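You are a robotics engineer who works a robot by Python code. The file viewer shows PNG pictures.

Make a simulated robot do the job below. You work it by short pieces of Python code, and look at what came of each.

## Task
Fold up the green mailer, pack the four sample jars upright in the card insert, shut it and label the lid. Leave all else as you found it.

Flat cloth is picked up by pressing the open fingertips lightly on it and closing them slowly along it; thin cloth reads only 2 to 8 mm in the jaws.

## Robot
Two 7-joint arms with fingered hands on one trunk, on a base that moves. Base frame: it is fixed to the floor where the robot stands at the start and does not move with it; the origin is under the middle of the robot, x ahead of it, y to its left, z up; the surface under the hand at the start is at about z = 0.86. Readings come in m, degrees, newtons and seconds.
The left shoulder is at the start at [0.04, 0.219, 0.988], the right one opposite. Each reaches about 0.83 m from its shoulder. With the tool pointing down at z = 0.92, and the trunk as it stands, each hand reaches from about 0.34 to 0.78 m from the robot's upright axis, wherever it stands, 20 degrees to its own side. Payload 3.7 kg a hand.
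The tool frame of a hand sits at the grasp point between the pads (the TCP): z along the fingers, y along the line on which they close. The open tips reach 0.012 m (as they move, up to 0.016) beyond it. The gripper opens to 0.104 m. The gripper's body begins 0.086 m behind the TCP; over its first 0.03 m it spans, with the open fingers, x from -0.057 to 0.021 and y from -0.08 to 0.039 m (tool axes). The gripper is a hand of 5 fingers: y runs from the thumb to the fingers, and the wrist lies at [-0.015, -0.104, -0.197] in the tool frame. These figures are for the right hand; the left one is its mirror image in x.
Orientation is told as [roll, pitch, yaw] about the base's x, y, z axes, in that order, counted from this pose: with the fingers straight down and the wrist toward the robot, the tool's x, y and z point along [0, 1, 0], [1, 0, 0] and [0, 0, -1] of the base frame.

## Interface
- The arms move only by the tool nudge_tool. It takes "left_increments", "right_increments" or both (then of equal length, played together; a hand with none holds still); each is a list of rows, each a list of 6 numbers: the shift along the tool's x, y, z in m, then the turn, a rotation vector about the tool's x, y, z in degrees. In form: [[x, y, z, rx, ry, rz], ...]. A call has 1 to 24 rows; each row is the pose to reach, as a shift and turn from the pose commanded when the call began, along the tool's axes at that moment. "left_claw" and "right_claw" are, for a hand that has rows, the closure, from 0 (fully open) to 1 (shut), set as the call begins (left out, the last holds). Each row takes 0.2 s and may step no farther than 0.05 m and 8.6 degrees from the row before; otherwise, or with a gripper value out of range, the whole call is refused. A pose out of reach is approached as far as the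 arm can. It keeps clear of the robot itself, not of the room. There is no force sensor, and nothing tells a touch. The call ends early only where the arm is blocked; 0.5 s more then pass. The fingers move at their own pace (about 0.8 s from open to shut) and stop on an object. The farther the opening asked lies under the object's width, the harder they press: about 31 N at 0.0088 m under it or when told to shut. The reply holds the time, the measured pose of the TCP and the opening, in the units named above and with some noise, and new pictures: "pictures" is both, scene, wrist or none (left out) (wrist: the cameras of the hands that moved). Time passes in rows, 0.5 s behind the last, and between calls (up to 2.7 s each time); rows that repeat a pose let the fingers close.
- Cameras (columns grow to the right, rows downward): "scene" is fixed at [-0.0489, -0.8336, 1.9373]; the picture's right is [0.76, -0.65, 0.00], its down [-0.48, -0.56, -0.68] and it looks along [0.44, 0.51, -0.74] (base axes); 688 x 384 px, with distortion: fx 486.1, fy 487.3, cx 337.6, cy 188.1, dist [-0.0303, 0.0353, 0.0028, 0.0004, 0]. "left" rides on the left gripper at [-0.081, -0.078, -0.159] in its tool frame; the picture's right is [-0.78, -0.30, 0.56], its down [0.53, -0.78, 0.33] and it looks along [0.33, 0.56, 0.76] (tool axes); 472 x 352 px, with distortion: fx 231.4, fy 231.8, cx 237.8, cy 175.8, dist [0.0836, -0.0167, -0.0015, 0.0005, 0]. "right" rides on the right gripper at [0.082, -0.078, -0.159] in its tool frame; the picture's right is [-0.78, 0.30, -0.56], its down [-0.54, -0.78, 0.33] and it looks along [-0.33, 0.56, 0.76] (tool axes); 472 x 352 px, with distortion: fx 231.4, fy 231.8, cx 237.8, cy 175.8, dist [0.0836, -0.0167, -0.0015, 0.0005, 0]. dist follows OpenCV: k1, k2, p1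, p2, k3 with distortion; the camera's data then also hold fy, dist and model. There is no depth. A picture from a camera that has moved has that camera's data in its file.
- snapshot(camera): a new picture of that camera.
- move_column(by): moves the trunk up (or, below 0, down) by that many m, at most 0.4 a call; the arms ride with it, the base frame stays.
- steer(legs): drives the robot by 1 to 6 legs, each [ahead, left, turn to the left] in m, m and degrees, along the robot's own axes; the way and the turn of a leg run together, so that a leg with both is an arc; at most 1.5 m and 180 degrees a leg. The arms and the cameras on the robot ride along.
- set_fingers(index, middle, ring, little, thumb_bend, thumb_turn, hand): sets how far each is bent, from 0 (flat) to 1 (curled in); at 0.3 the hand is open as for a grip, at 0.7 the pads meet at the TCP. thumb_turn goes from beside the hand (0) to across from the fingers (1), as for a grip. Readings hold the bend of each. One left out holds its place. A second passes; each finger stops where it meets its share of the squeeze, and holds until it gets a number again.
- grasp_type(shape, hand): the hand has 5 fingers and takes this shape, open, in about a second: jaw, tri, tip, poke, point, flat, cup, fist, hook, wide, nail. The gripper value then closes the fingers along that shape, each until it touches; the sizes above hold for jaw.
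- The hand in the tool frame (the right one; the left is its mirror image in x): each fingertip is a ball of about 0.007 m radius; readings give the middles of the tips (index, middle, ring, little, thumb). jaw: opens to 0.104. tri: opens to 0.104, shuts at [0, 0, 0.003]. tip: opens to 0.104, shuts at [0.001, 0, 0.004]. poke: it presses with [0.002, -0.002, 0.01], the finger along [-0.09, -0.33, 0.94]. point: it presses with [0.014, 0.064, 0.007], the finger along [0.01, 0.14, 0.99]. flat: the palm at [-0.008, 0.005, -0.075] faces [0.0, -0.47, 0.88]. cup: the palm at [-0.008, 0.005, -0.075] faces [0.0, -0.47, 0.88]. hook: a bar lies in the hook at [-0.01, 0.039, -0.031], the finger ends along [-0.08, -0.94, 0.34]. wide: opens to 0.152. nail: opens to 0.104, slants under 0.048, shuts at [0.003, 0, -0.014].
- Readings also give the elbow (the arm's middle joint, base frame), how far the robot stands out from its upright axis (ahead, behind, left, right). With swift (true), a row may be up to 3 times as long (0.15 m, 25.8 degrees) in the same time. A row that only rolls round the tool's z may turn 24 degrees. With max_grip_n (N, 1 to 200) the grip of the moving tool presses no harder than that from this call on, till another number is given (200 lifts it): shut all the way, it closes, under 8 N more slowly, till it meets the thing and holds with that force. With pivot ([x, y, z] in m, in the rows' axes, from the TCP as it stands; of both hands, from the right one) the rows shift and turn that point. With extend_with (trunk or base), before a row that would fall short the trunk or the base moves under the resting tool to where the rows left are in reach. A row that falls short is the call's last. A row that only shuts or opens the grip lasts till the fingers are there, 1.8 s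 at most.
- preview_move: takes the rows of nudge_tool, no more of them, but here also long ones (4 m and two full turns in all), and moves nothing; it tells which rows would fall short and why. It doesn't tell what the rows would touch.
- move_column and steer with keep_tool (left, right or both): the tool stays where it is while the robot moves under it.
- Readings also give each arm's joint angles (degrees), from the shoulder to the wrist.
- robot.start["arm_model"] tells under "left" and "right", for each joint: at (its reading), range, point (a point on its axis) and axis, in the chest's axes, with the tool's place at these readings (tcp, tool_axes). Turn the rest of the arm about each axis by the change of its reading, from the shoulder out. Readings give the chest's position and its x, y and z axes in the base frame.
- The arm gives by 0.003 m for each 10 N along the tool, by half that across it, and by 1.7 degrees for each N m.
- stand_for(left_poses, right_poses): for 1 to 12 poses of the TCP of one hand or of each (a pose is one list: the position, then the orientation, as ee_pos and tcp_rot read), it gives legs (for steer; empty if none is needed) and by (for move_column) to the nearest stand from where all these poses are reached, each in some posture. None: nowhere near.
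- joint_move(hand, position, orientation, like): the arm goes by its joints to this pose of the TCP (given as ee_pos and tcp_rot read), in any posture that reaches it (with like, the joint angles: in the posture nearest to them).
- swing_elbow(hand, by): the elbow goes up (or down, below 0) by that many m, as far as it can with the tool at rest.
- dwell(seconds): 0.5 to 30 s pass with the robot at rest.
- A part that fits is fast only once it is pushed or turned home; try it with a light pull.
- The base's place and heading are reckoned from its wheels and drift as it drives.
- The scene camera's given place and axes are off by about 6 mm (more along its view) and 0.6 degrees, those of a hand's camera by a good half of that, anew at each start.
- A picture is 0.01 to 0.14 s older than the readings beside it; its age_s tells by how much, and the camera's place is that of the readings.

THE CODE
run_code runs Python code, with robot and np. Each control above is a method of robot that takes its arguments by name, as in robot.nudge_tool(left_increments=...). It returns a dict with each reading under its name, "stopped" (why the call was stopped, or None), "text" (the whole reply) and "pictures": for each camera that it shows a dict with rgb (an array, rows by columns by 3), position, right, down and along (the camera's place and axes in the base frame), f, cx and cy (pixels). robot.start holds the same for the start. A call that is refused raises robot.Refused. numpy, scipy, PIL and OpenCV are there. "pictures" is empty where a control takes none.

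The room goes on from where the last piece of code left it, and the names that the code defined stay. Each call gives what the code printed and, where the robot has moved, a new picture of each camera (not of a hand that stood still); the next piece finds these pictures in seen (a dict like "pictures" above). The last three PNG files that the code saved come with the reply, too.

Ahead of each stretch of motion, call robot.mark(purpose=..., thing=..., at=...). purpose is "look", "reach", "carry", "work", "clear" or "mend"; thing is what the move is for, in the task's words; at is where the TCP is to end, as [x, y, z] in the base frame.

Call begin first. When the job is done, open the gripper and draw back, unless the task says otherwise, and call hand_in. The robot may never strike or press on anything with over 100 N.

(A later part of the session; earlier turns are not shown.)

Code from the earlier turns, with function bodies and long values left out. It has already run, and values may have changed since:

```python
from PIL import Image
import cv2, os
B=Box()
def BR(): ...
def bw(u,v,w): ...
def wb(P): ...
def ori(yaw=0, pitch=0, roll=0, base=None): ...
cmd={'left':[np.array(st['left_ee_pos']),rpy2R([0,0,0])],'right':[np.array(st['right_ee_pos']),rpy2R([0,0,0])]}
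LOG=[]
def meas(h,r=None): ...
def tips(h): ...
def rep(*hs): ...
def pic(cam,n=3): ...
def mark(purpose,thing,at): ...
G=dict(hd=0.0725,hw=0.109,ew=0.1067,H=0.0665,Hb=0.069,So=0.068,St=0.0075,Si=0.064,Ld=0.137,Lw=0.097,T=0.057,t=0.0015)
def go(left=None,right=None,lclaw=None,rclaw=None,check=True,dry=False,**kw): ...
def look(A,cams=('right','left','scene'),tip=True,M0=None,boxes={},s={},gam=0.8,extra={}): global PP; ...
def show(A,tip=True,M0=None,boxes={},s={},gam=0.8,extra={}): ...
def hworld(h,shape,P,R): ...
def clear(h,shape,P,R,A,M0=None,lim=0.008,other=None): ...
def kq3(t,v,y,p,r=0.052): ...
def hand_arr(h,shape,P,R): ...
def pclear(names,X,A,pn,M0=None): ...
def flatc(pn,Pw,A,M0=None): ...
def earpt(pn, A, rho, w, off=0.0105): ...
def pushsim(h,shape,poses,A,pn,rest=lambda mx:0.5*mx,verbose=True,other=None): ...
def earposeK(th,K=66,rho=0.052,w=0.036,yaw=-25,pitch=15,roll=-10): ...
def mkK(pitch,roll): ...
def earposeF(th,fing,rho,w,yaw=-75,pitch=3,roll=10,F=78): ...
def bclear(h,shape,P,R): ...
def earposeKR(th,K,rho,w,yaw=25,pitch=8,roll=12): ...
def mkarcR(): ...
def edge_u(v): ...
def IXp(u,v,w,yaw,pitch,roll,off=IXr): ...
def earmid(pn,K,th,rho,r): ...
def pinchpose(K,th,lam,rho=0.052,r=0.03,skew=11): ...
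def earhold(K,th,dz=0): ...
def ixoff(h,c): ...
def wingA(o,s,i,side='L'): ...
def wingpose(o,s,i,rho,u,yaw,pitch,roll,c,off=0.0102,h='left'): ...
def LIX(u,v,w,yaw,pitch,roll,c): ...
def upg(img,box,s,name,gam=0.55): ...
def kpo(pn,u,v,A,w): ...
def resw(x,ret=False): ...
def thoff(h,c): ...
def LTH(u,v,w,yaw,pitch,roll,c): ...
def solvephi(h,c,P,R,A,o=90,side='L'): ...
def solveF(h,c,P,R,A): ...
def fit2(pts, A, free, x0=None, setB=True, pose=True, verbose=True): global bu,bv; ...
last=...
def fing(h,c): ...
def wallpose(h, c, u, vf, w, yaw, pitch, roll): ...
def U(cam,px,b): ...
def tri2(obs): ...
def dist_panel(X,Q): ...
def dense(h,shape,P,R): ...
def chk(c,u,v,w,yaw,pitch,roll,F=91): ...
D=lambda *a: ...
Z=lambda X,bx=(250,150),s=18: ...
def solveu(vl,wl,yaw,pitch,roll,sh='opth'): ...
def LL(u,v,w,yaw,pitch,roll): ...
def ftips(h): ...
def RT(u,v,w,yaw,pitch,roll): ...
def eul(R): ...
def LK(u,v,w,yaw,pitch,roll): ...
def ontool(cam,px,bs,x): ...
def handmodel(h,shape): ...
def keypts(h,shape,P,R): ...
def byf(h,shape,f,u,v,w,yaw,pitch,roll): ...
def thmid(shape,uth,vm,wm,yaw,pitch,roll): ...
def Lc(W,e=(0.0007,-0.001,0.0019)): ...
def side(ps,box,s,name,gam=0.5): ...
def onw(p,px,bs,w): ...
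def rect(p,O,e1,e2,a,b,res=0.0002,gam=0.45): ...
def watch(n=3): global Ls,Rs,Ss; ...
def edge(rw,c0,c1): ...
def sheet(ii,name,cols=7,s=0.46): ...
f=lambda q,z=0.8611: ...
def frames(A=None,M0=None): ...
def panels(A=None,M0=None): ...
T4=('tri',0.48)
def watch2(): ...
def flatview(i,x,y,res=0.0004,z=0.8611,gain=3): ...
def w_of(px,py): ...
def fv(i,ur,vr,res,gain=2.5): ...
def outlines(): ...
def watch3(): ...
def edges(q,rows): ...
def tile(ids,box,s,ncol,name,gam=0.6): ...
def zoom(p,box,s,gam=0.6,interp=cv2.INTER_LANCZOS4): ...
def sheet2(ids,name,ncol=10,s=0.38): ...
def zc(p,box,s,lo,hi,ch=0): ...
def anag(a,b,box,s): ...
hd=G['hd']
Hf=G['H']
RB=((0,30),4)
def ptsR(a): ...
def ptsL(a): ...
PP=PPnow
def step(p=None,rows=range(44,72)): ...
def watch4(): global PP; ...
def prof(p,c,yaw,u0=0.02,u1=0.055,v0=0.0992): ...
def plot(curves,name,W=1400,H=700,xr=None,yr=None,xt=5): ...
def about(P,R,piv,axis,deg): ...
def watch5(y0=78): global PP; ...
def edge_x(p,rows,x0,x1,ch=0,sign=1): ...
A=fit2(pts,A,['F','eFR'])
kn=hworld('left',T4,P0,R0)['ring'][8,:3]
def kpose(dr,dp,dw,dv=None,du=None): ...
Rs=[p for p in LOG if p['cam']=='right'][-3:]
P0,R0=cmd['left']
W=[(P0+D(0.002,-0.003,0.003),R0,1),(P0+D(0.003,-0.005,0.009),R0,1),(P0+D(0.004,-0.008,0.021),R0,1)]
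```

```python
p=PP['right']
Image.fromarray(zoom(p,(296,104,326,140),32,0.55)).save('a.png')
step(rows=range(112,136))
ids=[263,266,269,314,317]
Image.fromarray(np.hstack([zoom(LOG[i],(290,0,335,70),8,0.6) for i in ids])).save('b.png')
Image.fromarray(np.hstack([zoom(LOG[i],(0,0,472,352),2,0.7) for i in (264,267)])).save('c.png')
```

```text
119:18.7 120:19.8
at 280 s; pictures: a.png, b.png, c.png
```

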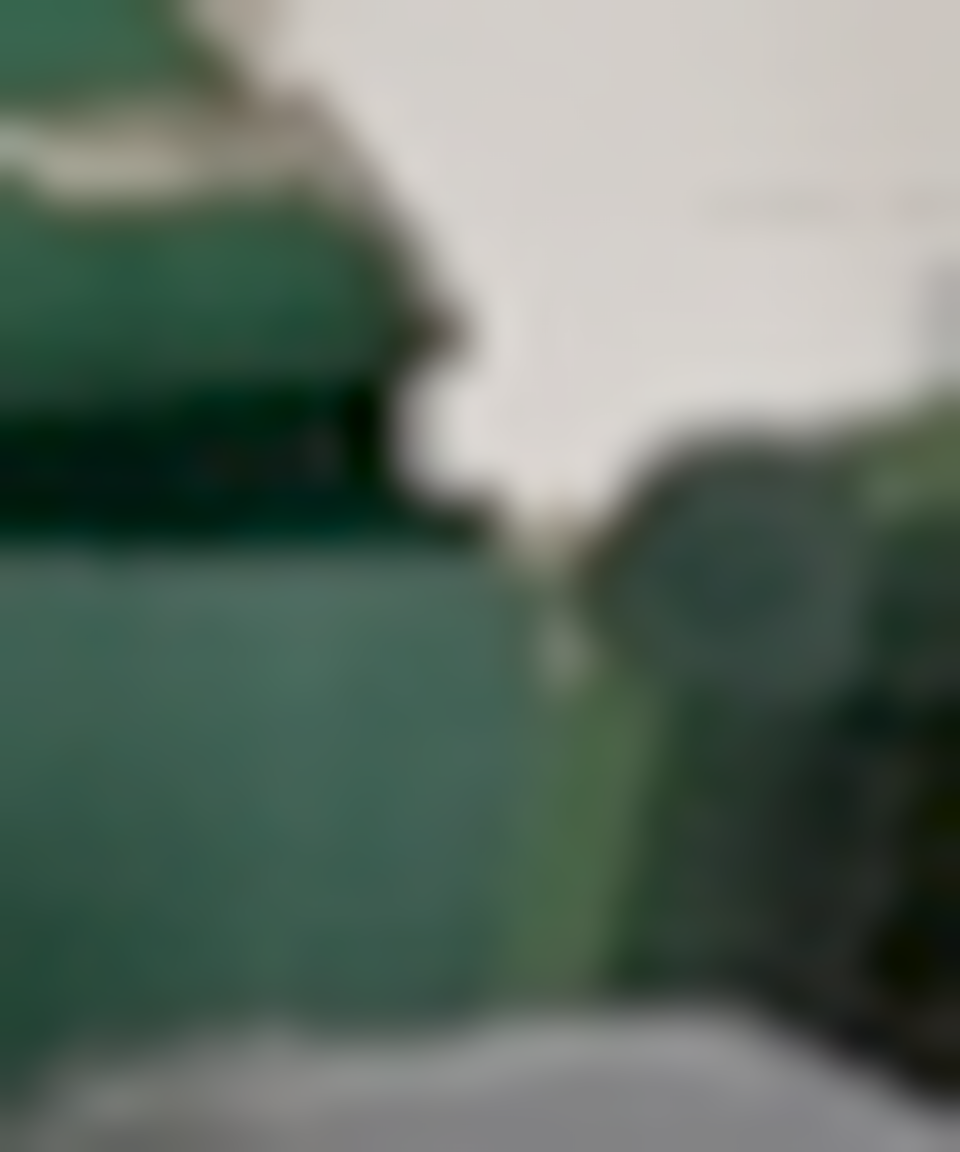

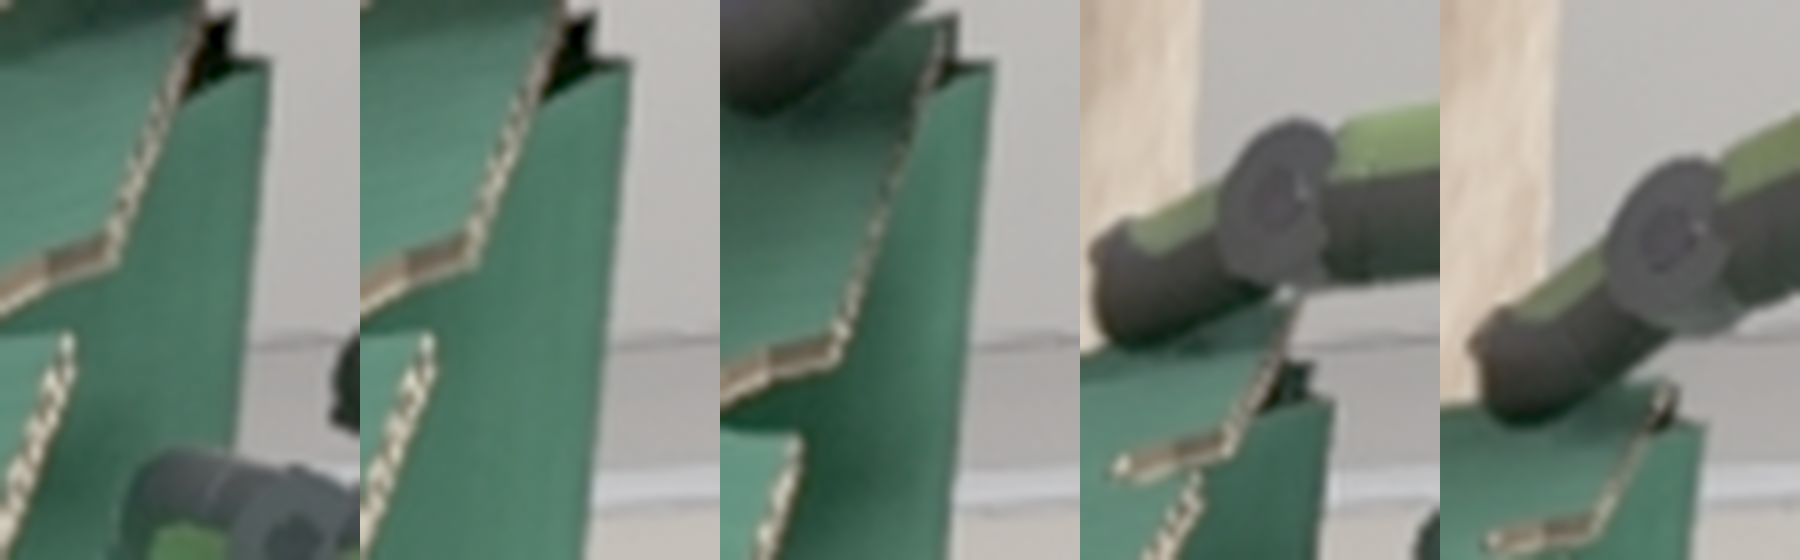

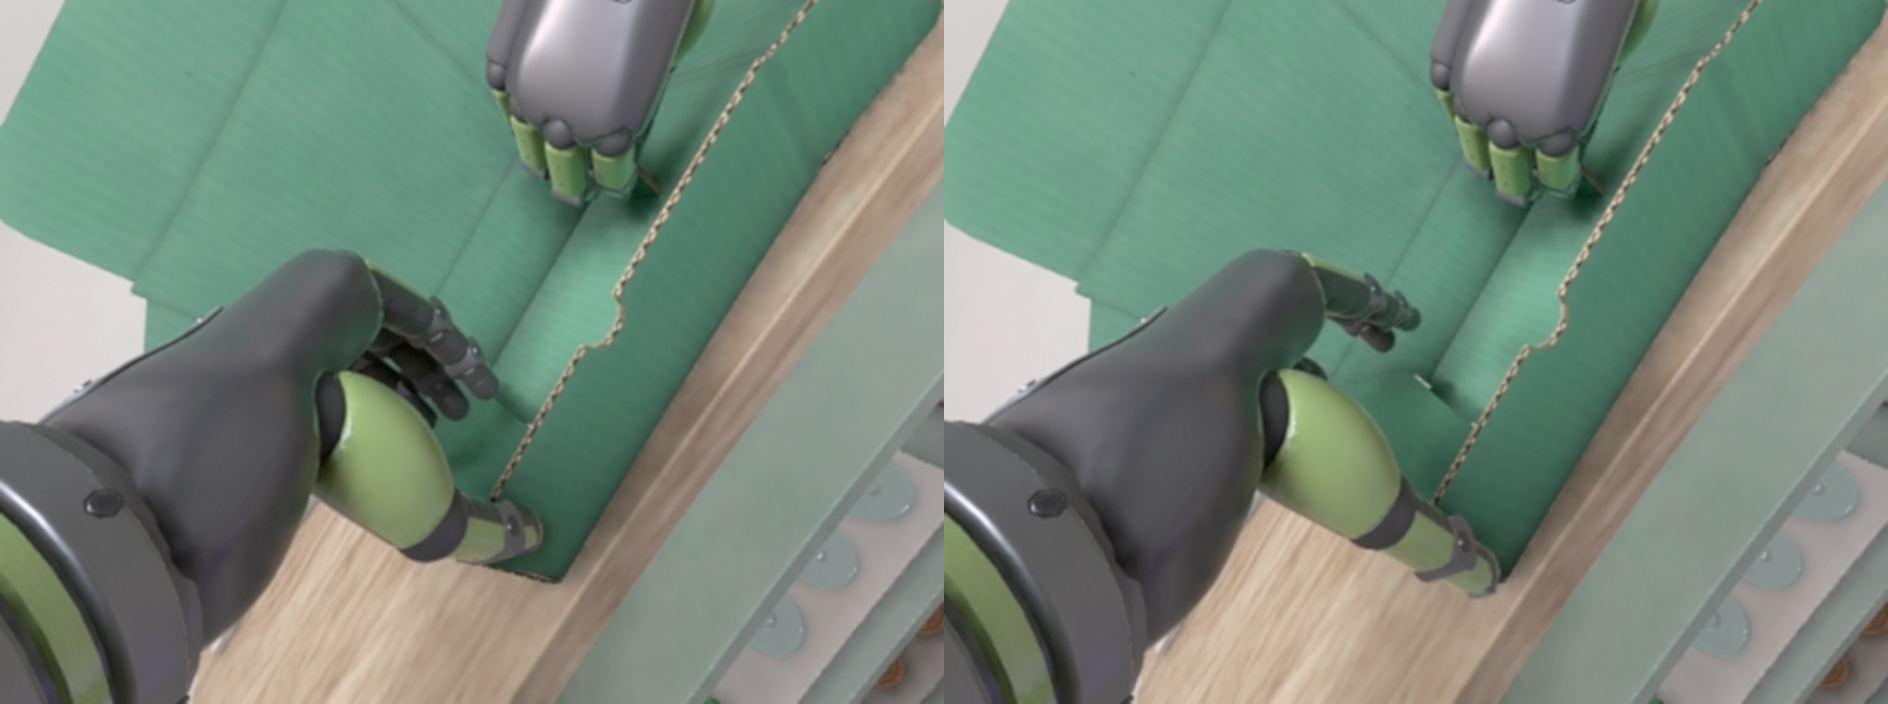

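```python
import inspect
print(A); print(B); print(G)
rep()
```

```text
{'F': np.float64(87.98969104945951), 'K': 90.5, 'eFL': np.float64(86.31417073168576), 'eFR': np.float64(-6.864959773171233), 'eKL': np.float64(87.54833366809406), 'eKR': np.float64(82.90590630497584), 'oL': 90, 'sL': 70, 'iL': 110, 'oR': 0, 'sR': 0, 'iR': 0, 'lid': np.float64(-2.317160559851438), 'fL': -12, 'fR': 0, 'tuck': 0}
<Box object at 0x7fa8924fd160>
{'hd': 0.0708, 'hw': 0.1077, 'ew': 0.1037, 'H': 0.0672, 'Hb': 0.0687, 'So': 0.068, 'St': 0.007, 'Si': 0.0656, 'Ld': 0.1385, 'Lw': 0.0965, 'T': 0.06, 't': 0.0}
left tcp [0.5645 0.0694 0.8996] box [-0.0472  0.0859  0.0385] err mm [ 1.9 -1.4  1.6] deg [ 0.1 -0.1 -0.2] gap 0.0532 bend [0.5, 0.5, 0.95, 0.96, 0.5, 1.0] q [ 71  20 -62  78  42 -76   8]
right tcp [ 0.4951 -0.1392  0.8927] box [ 0.0213 -0.123   0.0316] err mm [ 1.1 -0.3  0.1] deg [-0.1  0.3  0. ] gap 0.0 bend [0.7, 0.71, 0.71, 0.73, 0.69, 1.0] q [ 66  44 -67  89  90 -45 -78]
at 280 s; pictures: none, as the robot has not moved
```

```python
for c in ('right','left','scene'): PP[c]=pic(c,3 if c!='scene' else 6)
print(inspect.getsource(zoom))
zoom(PP['right'],RB[0],RB[1],0.8).save('a.png')
zoom(PP['left'],(0,0,472,352),3,0.8).save('b.png')
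zoom(PP['scene'],(0,0,688,384),2,0.8).save('c.png')
```

```text
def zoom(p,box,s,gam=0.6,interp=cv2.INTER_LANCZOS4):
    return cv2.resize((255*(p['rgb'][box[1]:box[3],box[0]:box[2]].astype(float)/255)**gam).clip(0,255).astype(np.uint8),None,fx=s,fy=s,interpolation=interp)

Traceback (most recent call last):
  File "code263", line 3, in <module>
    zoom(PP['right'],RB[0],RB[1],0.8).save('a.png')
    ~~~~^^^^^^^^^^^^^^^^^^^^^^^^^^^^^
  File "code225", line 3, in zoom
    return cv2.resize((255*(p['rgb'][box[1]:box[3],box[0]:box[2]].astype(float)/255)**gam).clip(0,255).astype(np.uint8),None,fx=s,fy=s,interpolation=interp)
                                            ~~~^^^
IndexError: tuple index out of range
at 280 s; pictures: none, as the robot has not moved
```

```python
print(RB)
from PIL import Image
def sv(a,n): Image.fromarray(a).save(n)
sv(zoom(PP['right'],(0,30,340,352),4,0.8),'a.png')
sv(zoom(PP['left'],(0,0,472,352),3,0.8),'b.png')
sv(zoom(PP['scene'],(0,0,688,384),2,0.8),'c.png')
```

```text
((0, 30), 4)
at 280 s; pictures: a.png, b.png, c.png
```

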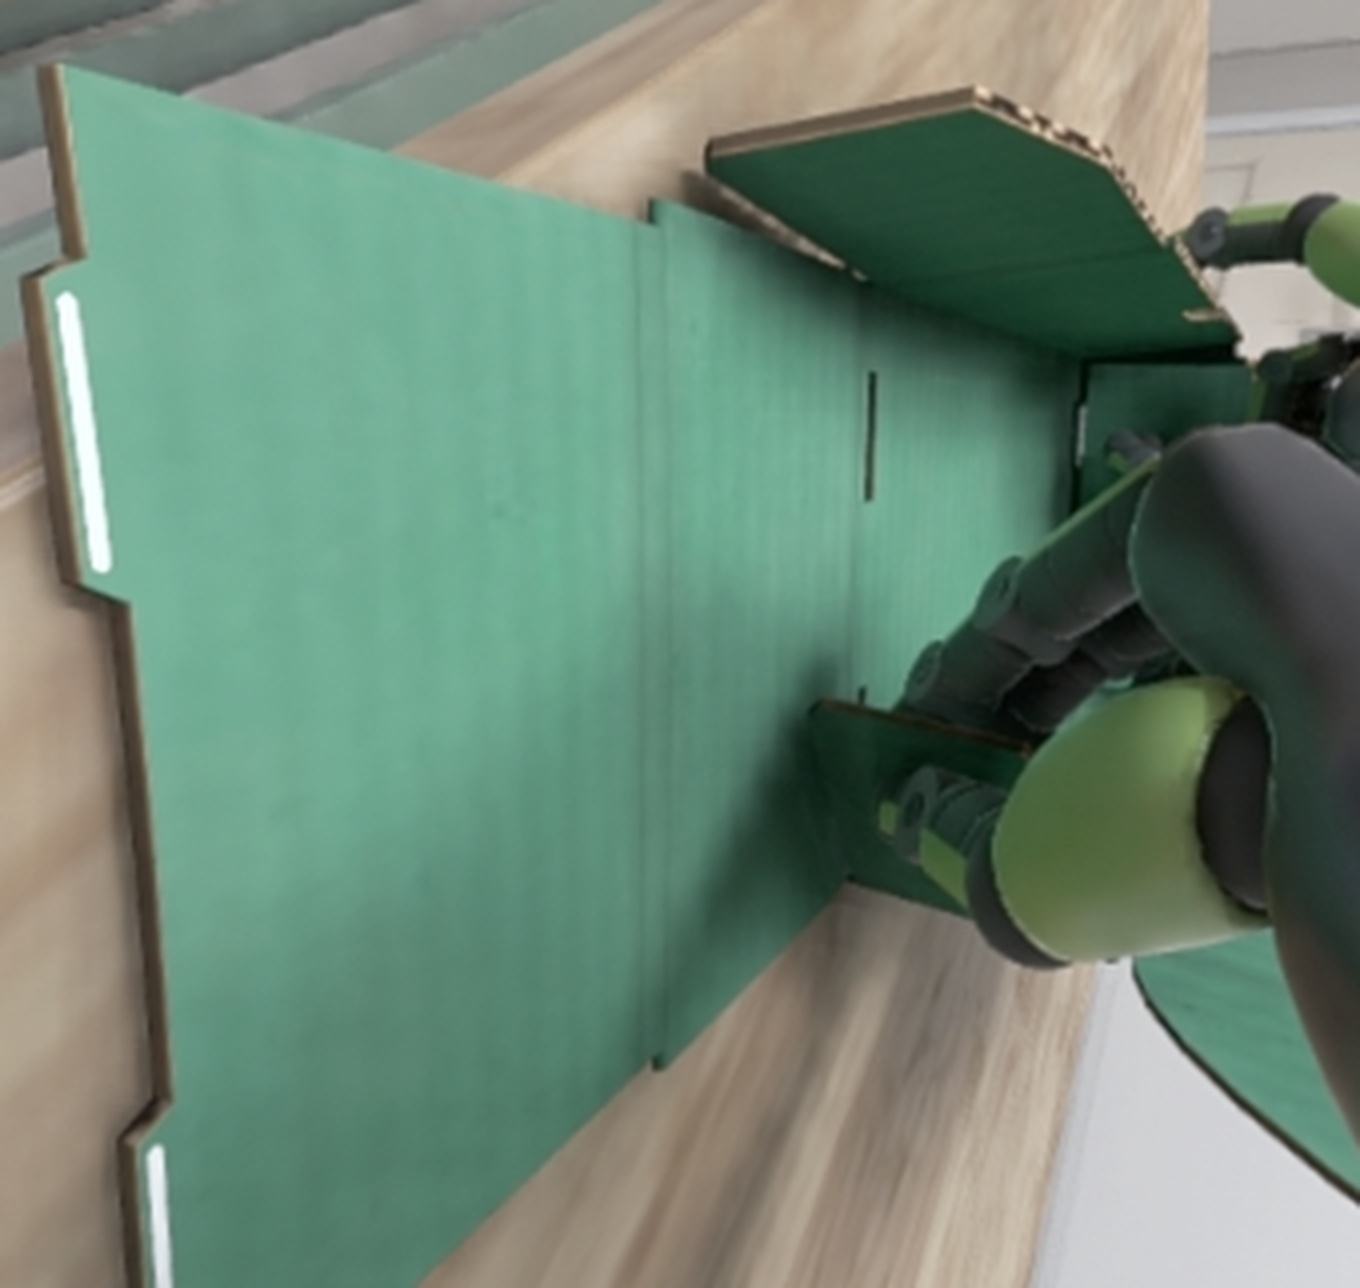

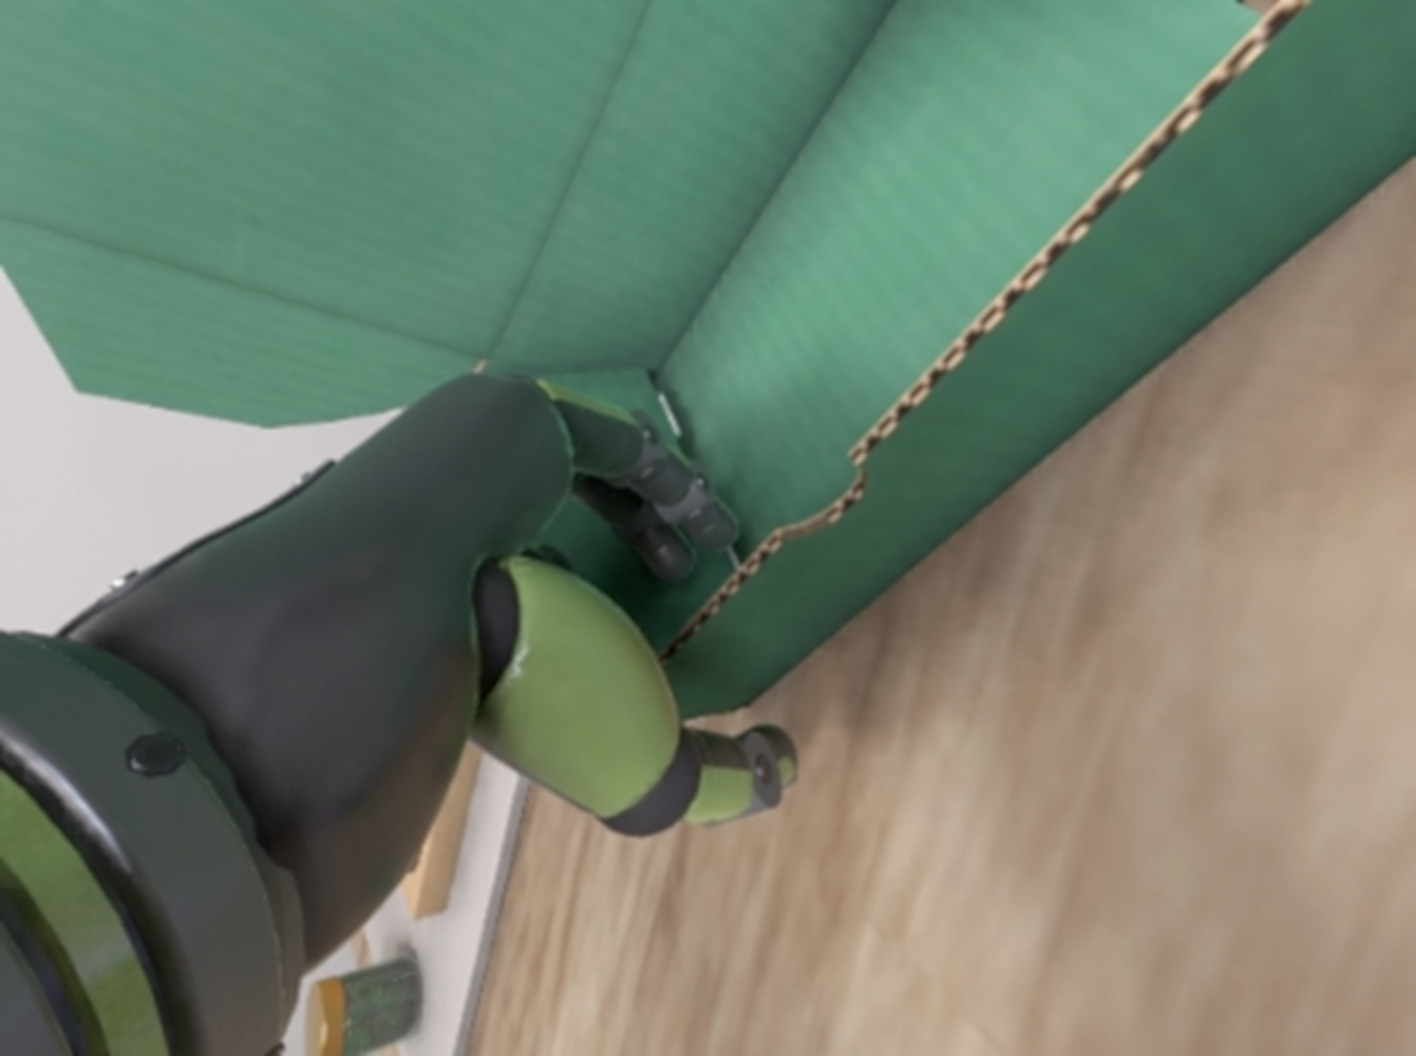

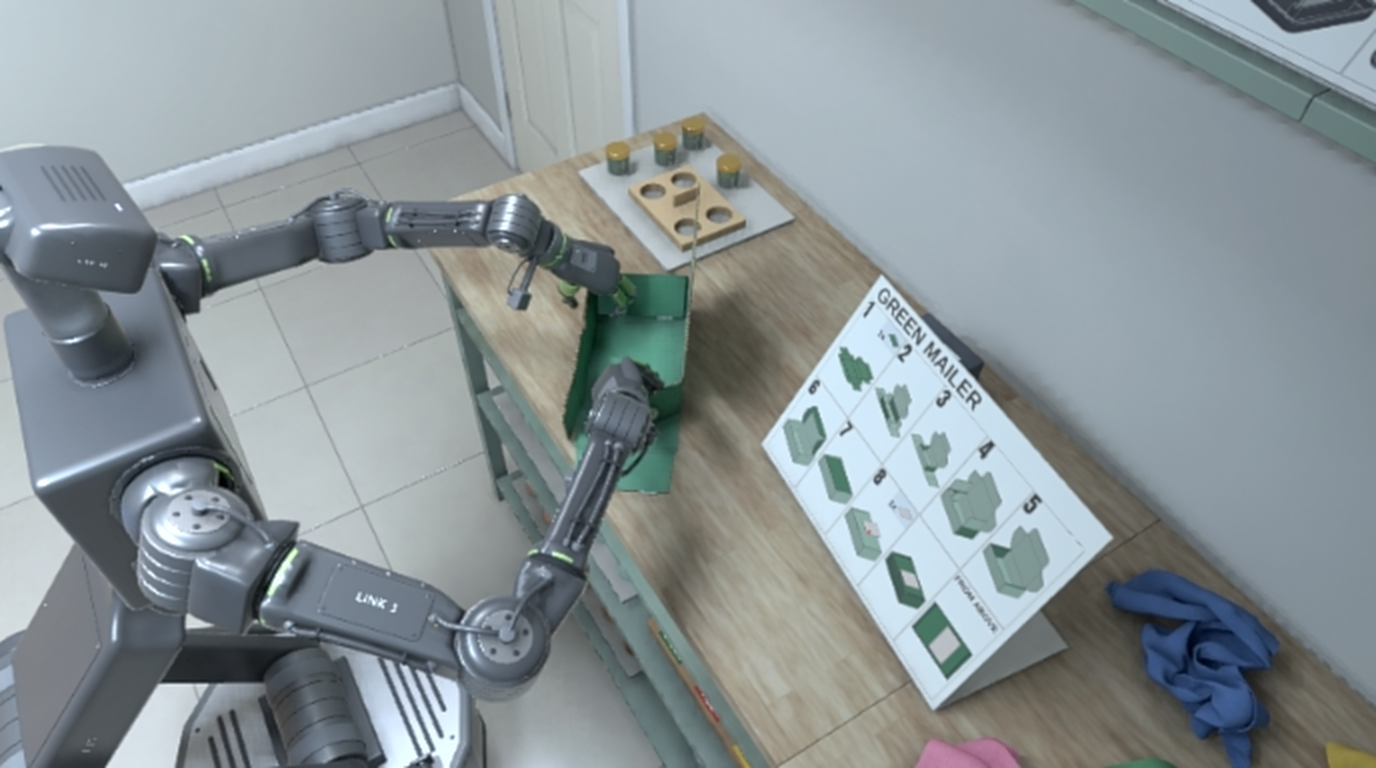

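```python
pts=ptsR([(0,0),(1240,338),(706,141),(975,86),(652,200),(660,1070),(849,880),(0,0)])[1:-1]
L3=((0,0),3)
pts+=[('left','F',-hd-Hf,-0.011,0,(848,454),L3),('left','F',-hd-Hf,0.011,0,(778,529),L3)]
pts+=[('right','base',-0.053,-0.1007,0,(873,372),RB),('right','base',-0.023,-0.1007,0,(869,499),RB)]
try:
    A2=fit2(pts,A,['F','eFR'])
except Exception as e: print('err',e)
```

```text
d [16.1 -0.9] -8.04 {'F': np.float64(80.9), 'eFR': np.float64(-5.6)} res [2.2 4.7 1.6 4.  2.1 2.4 0.6 1.2 1.5 1.2] B [ 0.5674 -0.0286  0.8611] -44.57
at 280 s; pictures: none, as the robot has not moved
```

```python
A.update(A2); A.update(K=89,eKR=58,sL=78,iL=82)
show(A,boxes={'right':(0,30,400,352),'left':(60,40,400,300),'scene':(250,100,400,270)},s={'right':4,'left':4,'scene':7})
```

```text
at 280 s; pictures: a.png, b.png, c.png
```

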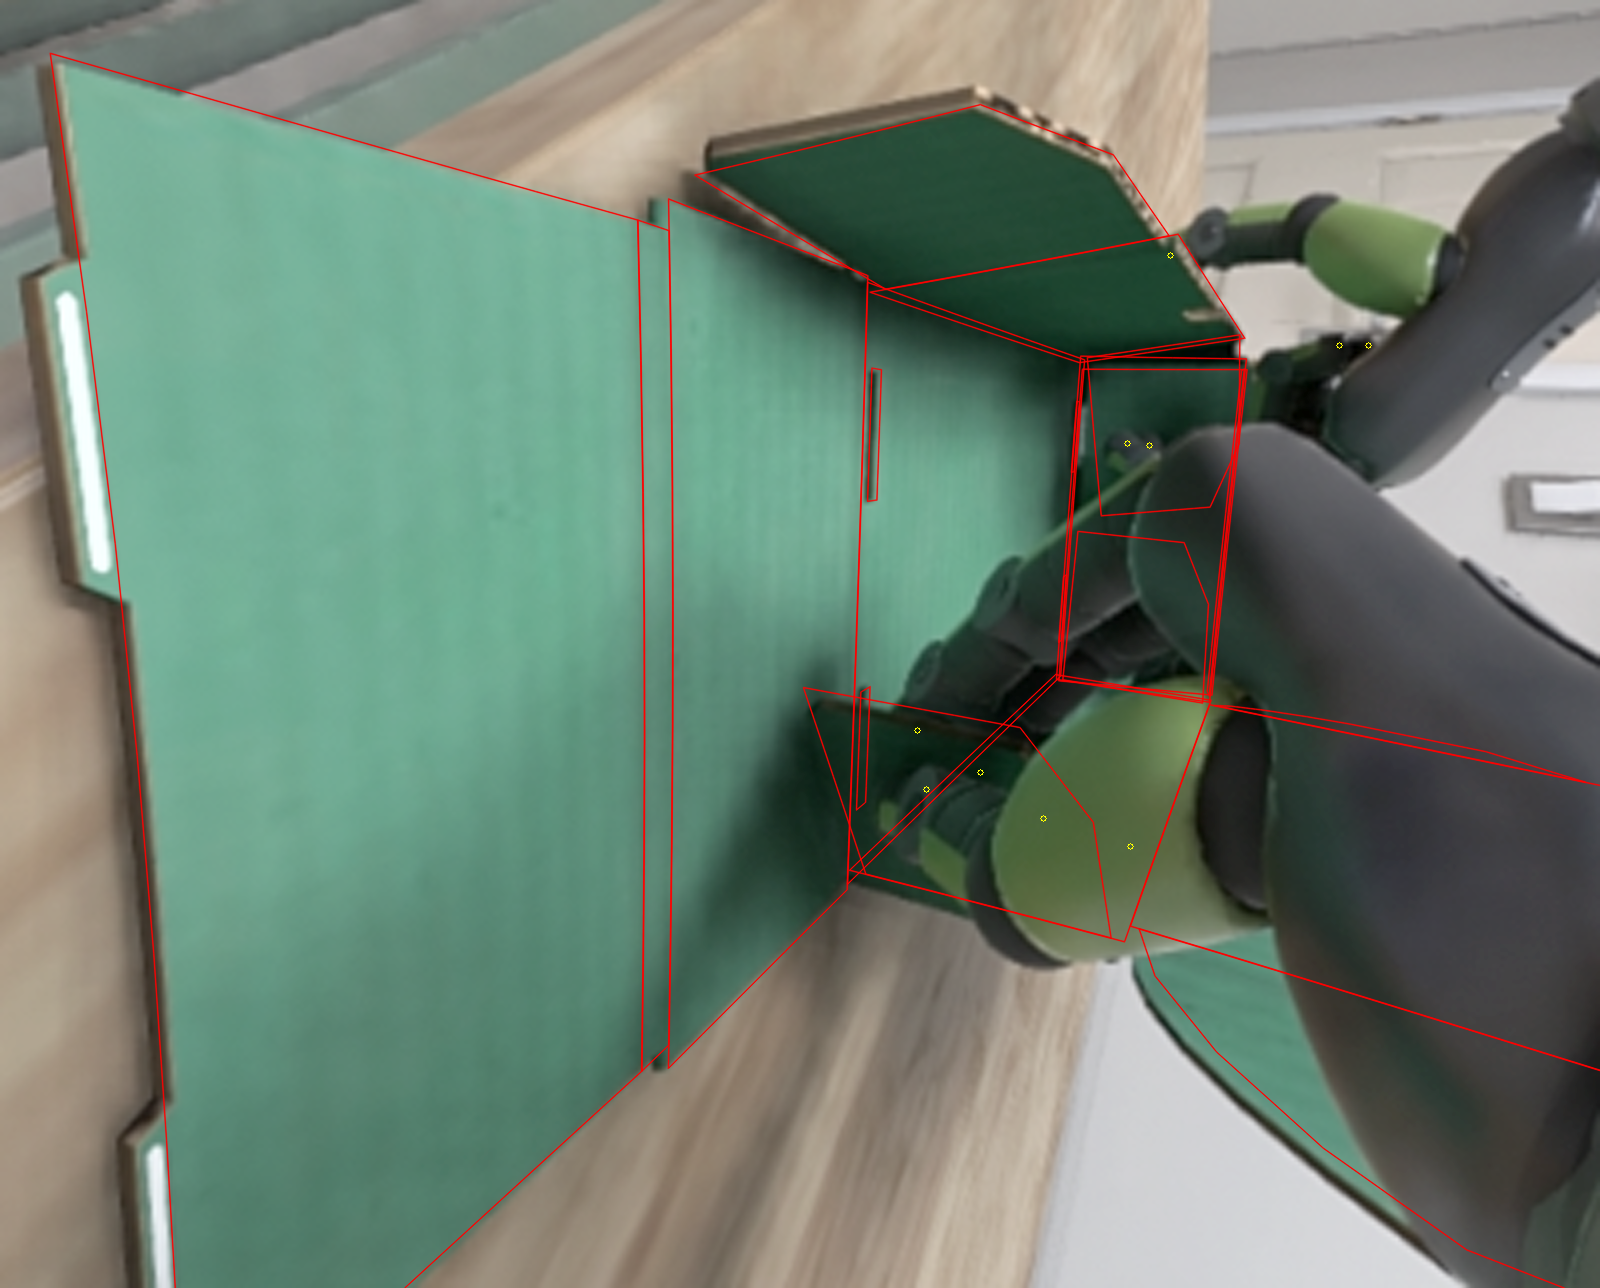

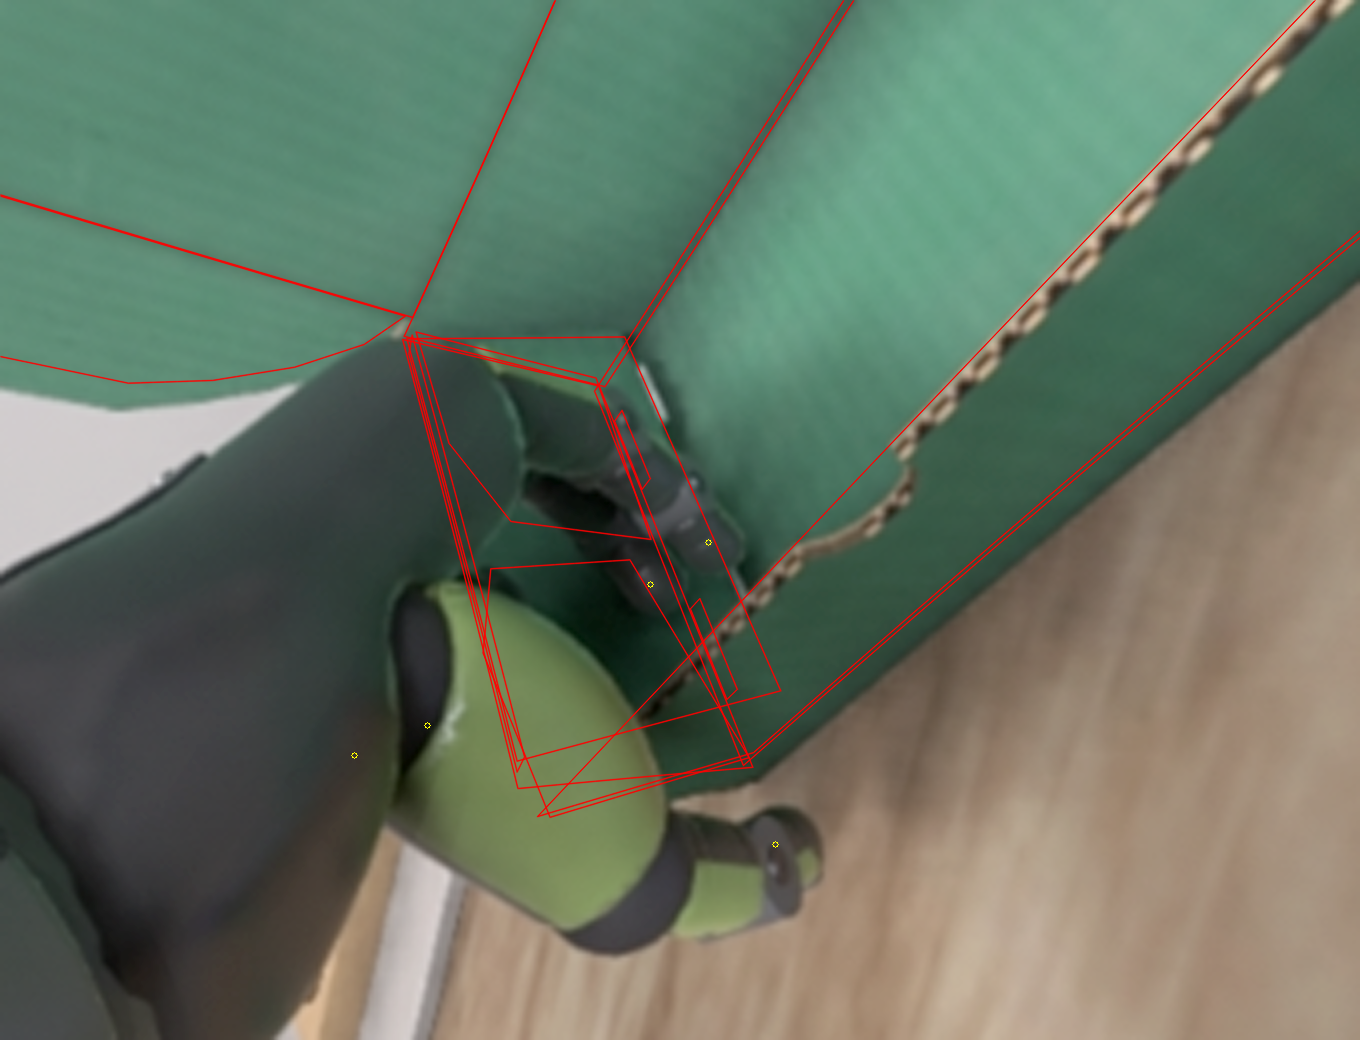

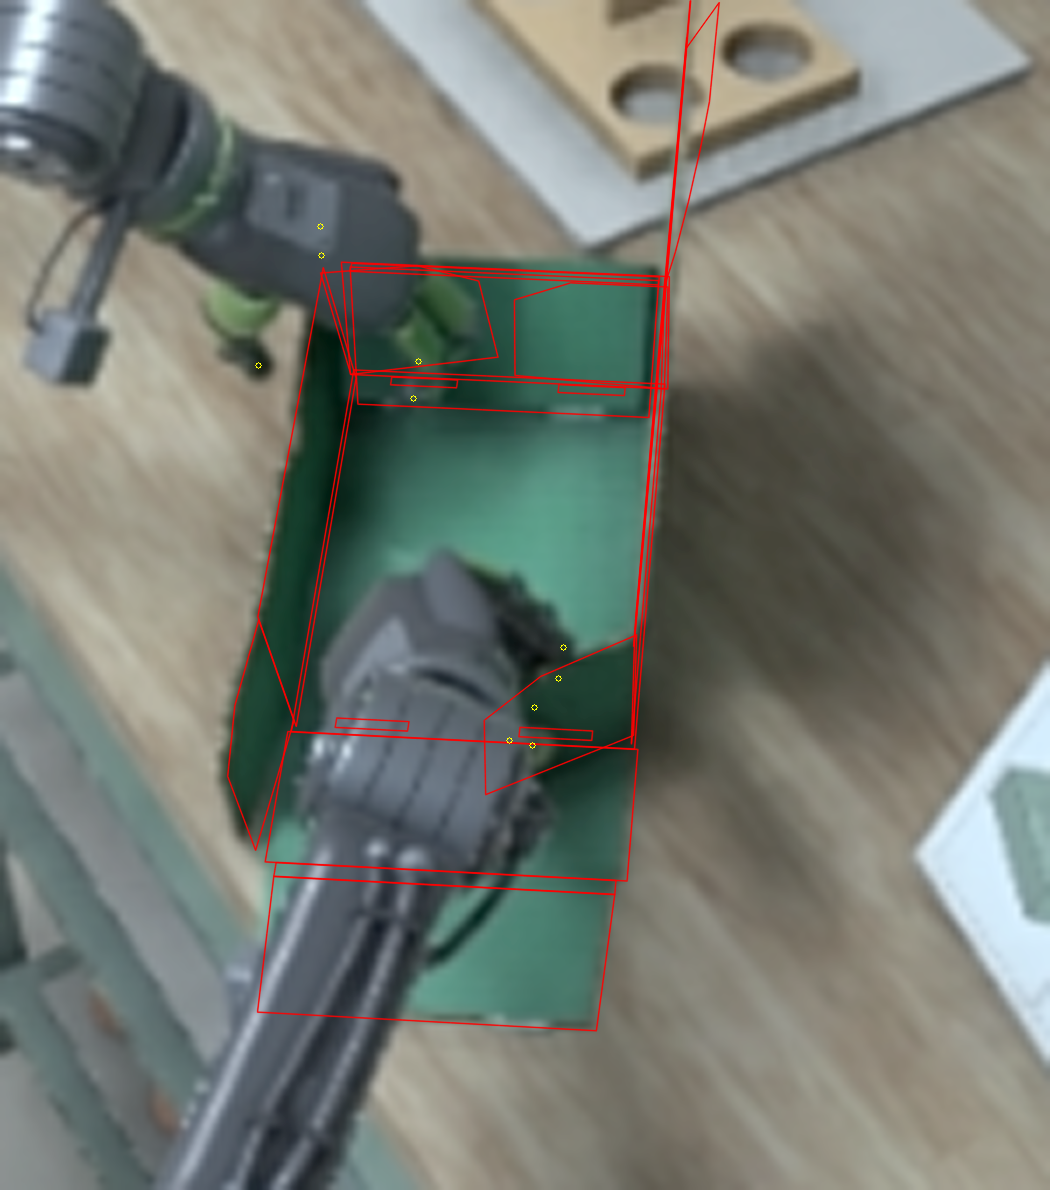

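```python
print(T4, eul(cmd['left'][1]), wb(cmd['left'][0]))
print(keypts('left',T4,*cmd['left']))
print(np.round([wb(t) for t in tips('left')],4))
Af=dict(A); Af.update(sL=55,iL=80)
W=[(bw(-0.046,0.060,0.050),ori(0,2,17)),(bw(-0.046,0.052,0.075),ori(0,8,12)),(bw(-0.046,0.075,0.108),ori(0,16,6)),(bw(-0.04,0.13,0.112),ori(0,25,0))]
oth=hworld('right',1.0,*cmd['right'])
for P,R in [cmd['left']]+W: print(np.round(wb(P),3),clear('left',T4,P,R,Af,other=oth))
go(left=W,dry=True);
```

```text
('tri', 0.48) [-0.3 -3.1 19.7] [-0.07297     0.0689019   0.03688915]
{'th': [-0.1076, 0.0701, 0.036], 'ix': [-0.0399, 0.0623, 0.0285], 'mid': [-0.0395, 0.0784, 0.0343], 'rpip': [-0.0396, 0.0823, 0.0772], 'rdip': [-0.0677, 0.0819, 0.0774]}
[[-0.0369  0.0601  0.03  ]
 [-0.0366  0.0777  0.0357]
 [-0.0746  0.0731  0.0997]
 [-0.0753  0.0808  0.1093]
 [-0.1057  0.0684  0.0379]]
[-0.073  0.069  0.037] [(-9, 'middle9', 'iL'), (-7, 'index11', 'iL'), (7, 'ring4', 'iL'), (8, 'ring8', 'F')]
[-0.046  0.06   0.05 ] [(-8, 'thumb12', 'F'), (0, 'middle11', 'iL'), (8, 'index11', 'iL')]
[-0.046  0.052  0.075] [(-6, 'thumb15', 'F')]
[-0.046  0.075  0.108] []
[-0.04   0.13   0.112] []
7 rows every row is in reach
left fingertips at the last pose, as now bent (base frame): [[0.648, 0.061, 0.986], [0.66, 0.074, 0.986], [0.627, 0.129, 1.022], [0.632, 0.139, 1.028], [0.609, 0.112, 0.959]]
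at 280 s; pictures: scene
```

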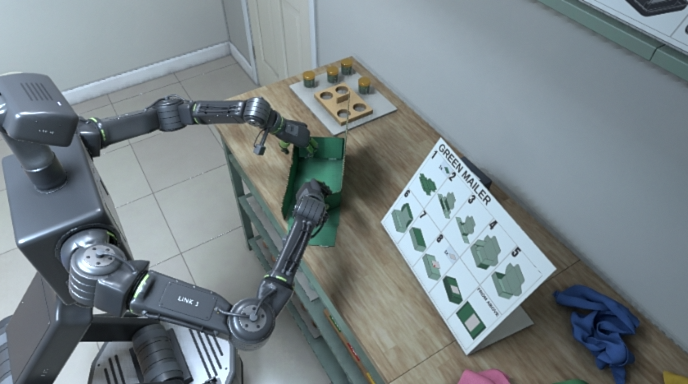

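```python
W=[(bw(-0.072,0.052,0.048),ori(0,0,17)),(bw(-0.070,0.046,0.075),ori(0,6,13)),(bw(-0.064,0.070,0.106),ori(0,14,7)),(bw(-0.05,0.125,0.112),ori(0,22,2)),(bw(-0.035,0.175,0.100),ori(0,30,0))]
for P,R in W: print(np.round(wb(P),3),clear('left',T4,P,R,Af,other=oth))
mark('mend','left inner wall of the mailer',W[-1][0])
go(left=W)
look(None,tip=False,boxes={'right':(200,60,400,260),'left':(0,0,472,352),'scene':(250,100,400,270)},s={'right':6,'left':3,'scene':7})
```

```text
[-0.072  0.052  0.048] [(3, 'middle11', 'iL')]
[-0.07   0.046  0.075] []
[-0.064  0.07   0.106] []
[-0.05   0.125  0.112] []
[-0.035  0.175  0.1  ] []
left tcp [0.6662 0.1163 0.9635] box [-0.0313  0.1726  0.1024] err mm [ 3.7 -2.4  2.4] deg [-0.  -0.   0.1] gap 0.0538 bend [0.5, 0.49, 0.95, 0.96, 0.5, 1.0] q [ 64  27 -41  63  72 -44 -22]
at 282 s; pictures: scene, left, a.png, b.png, c.png
```

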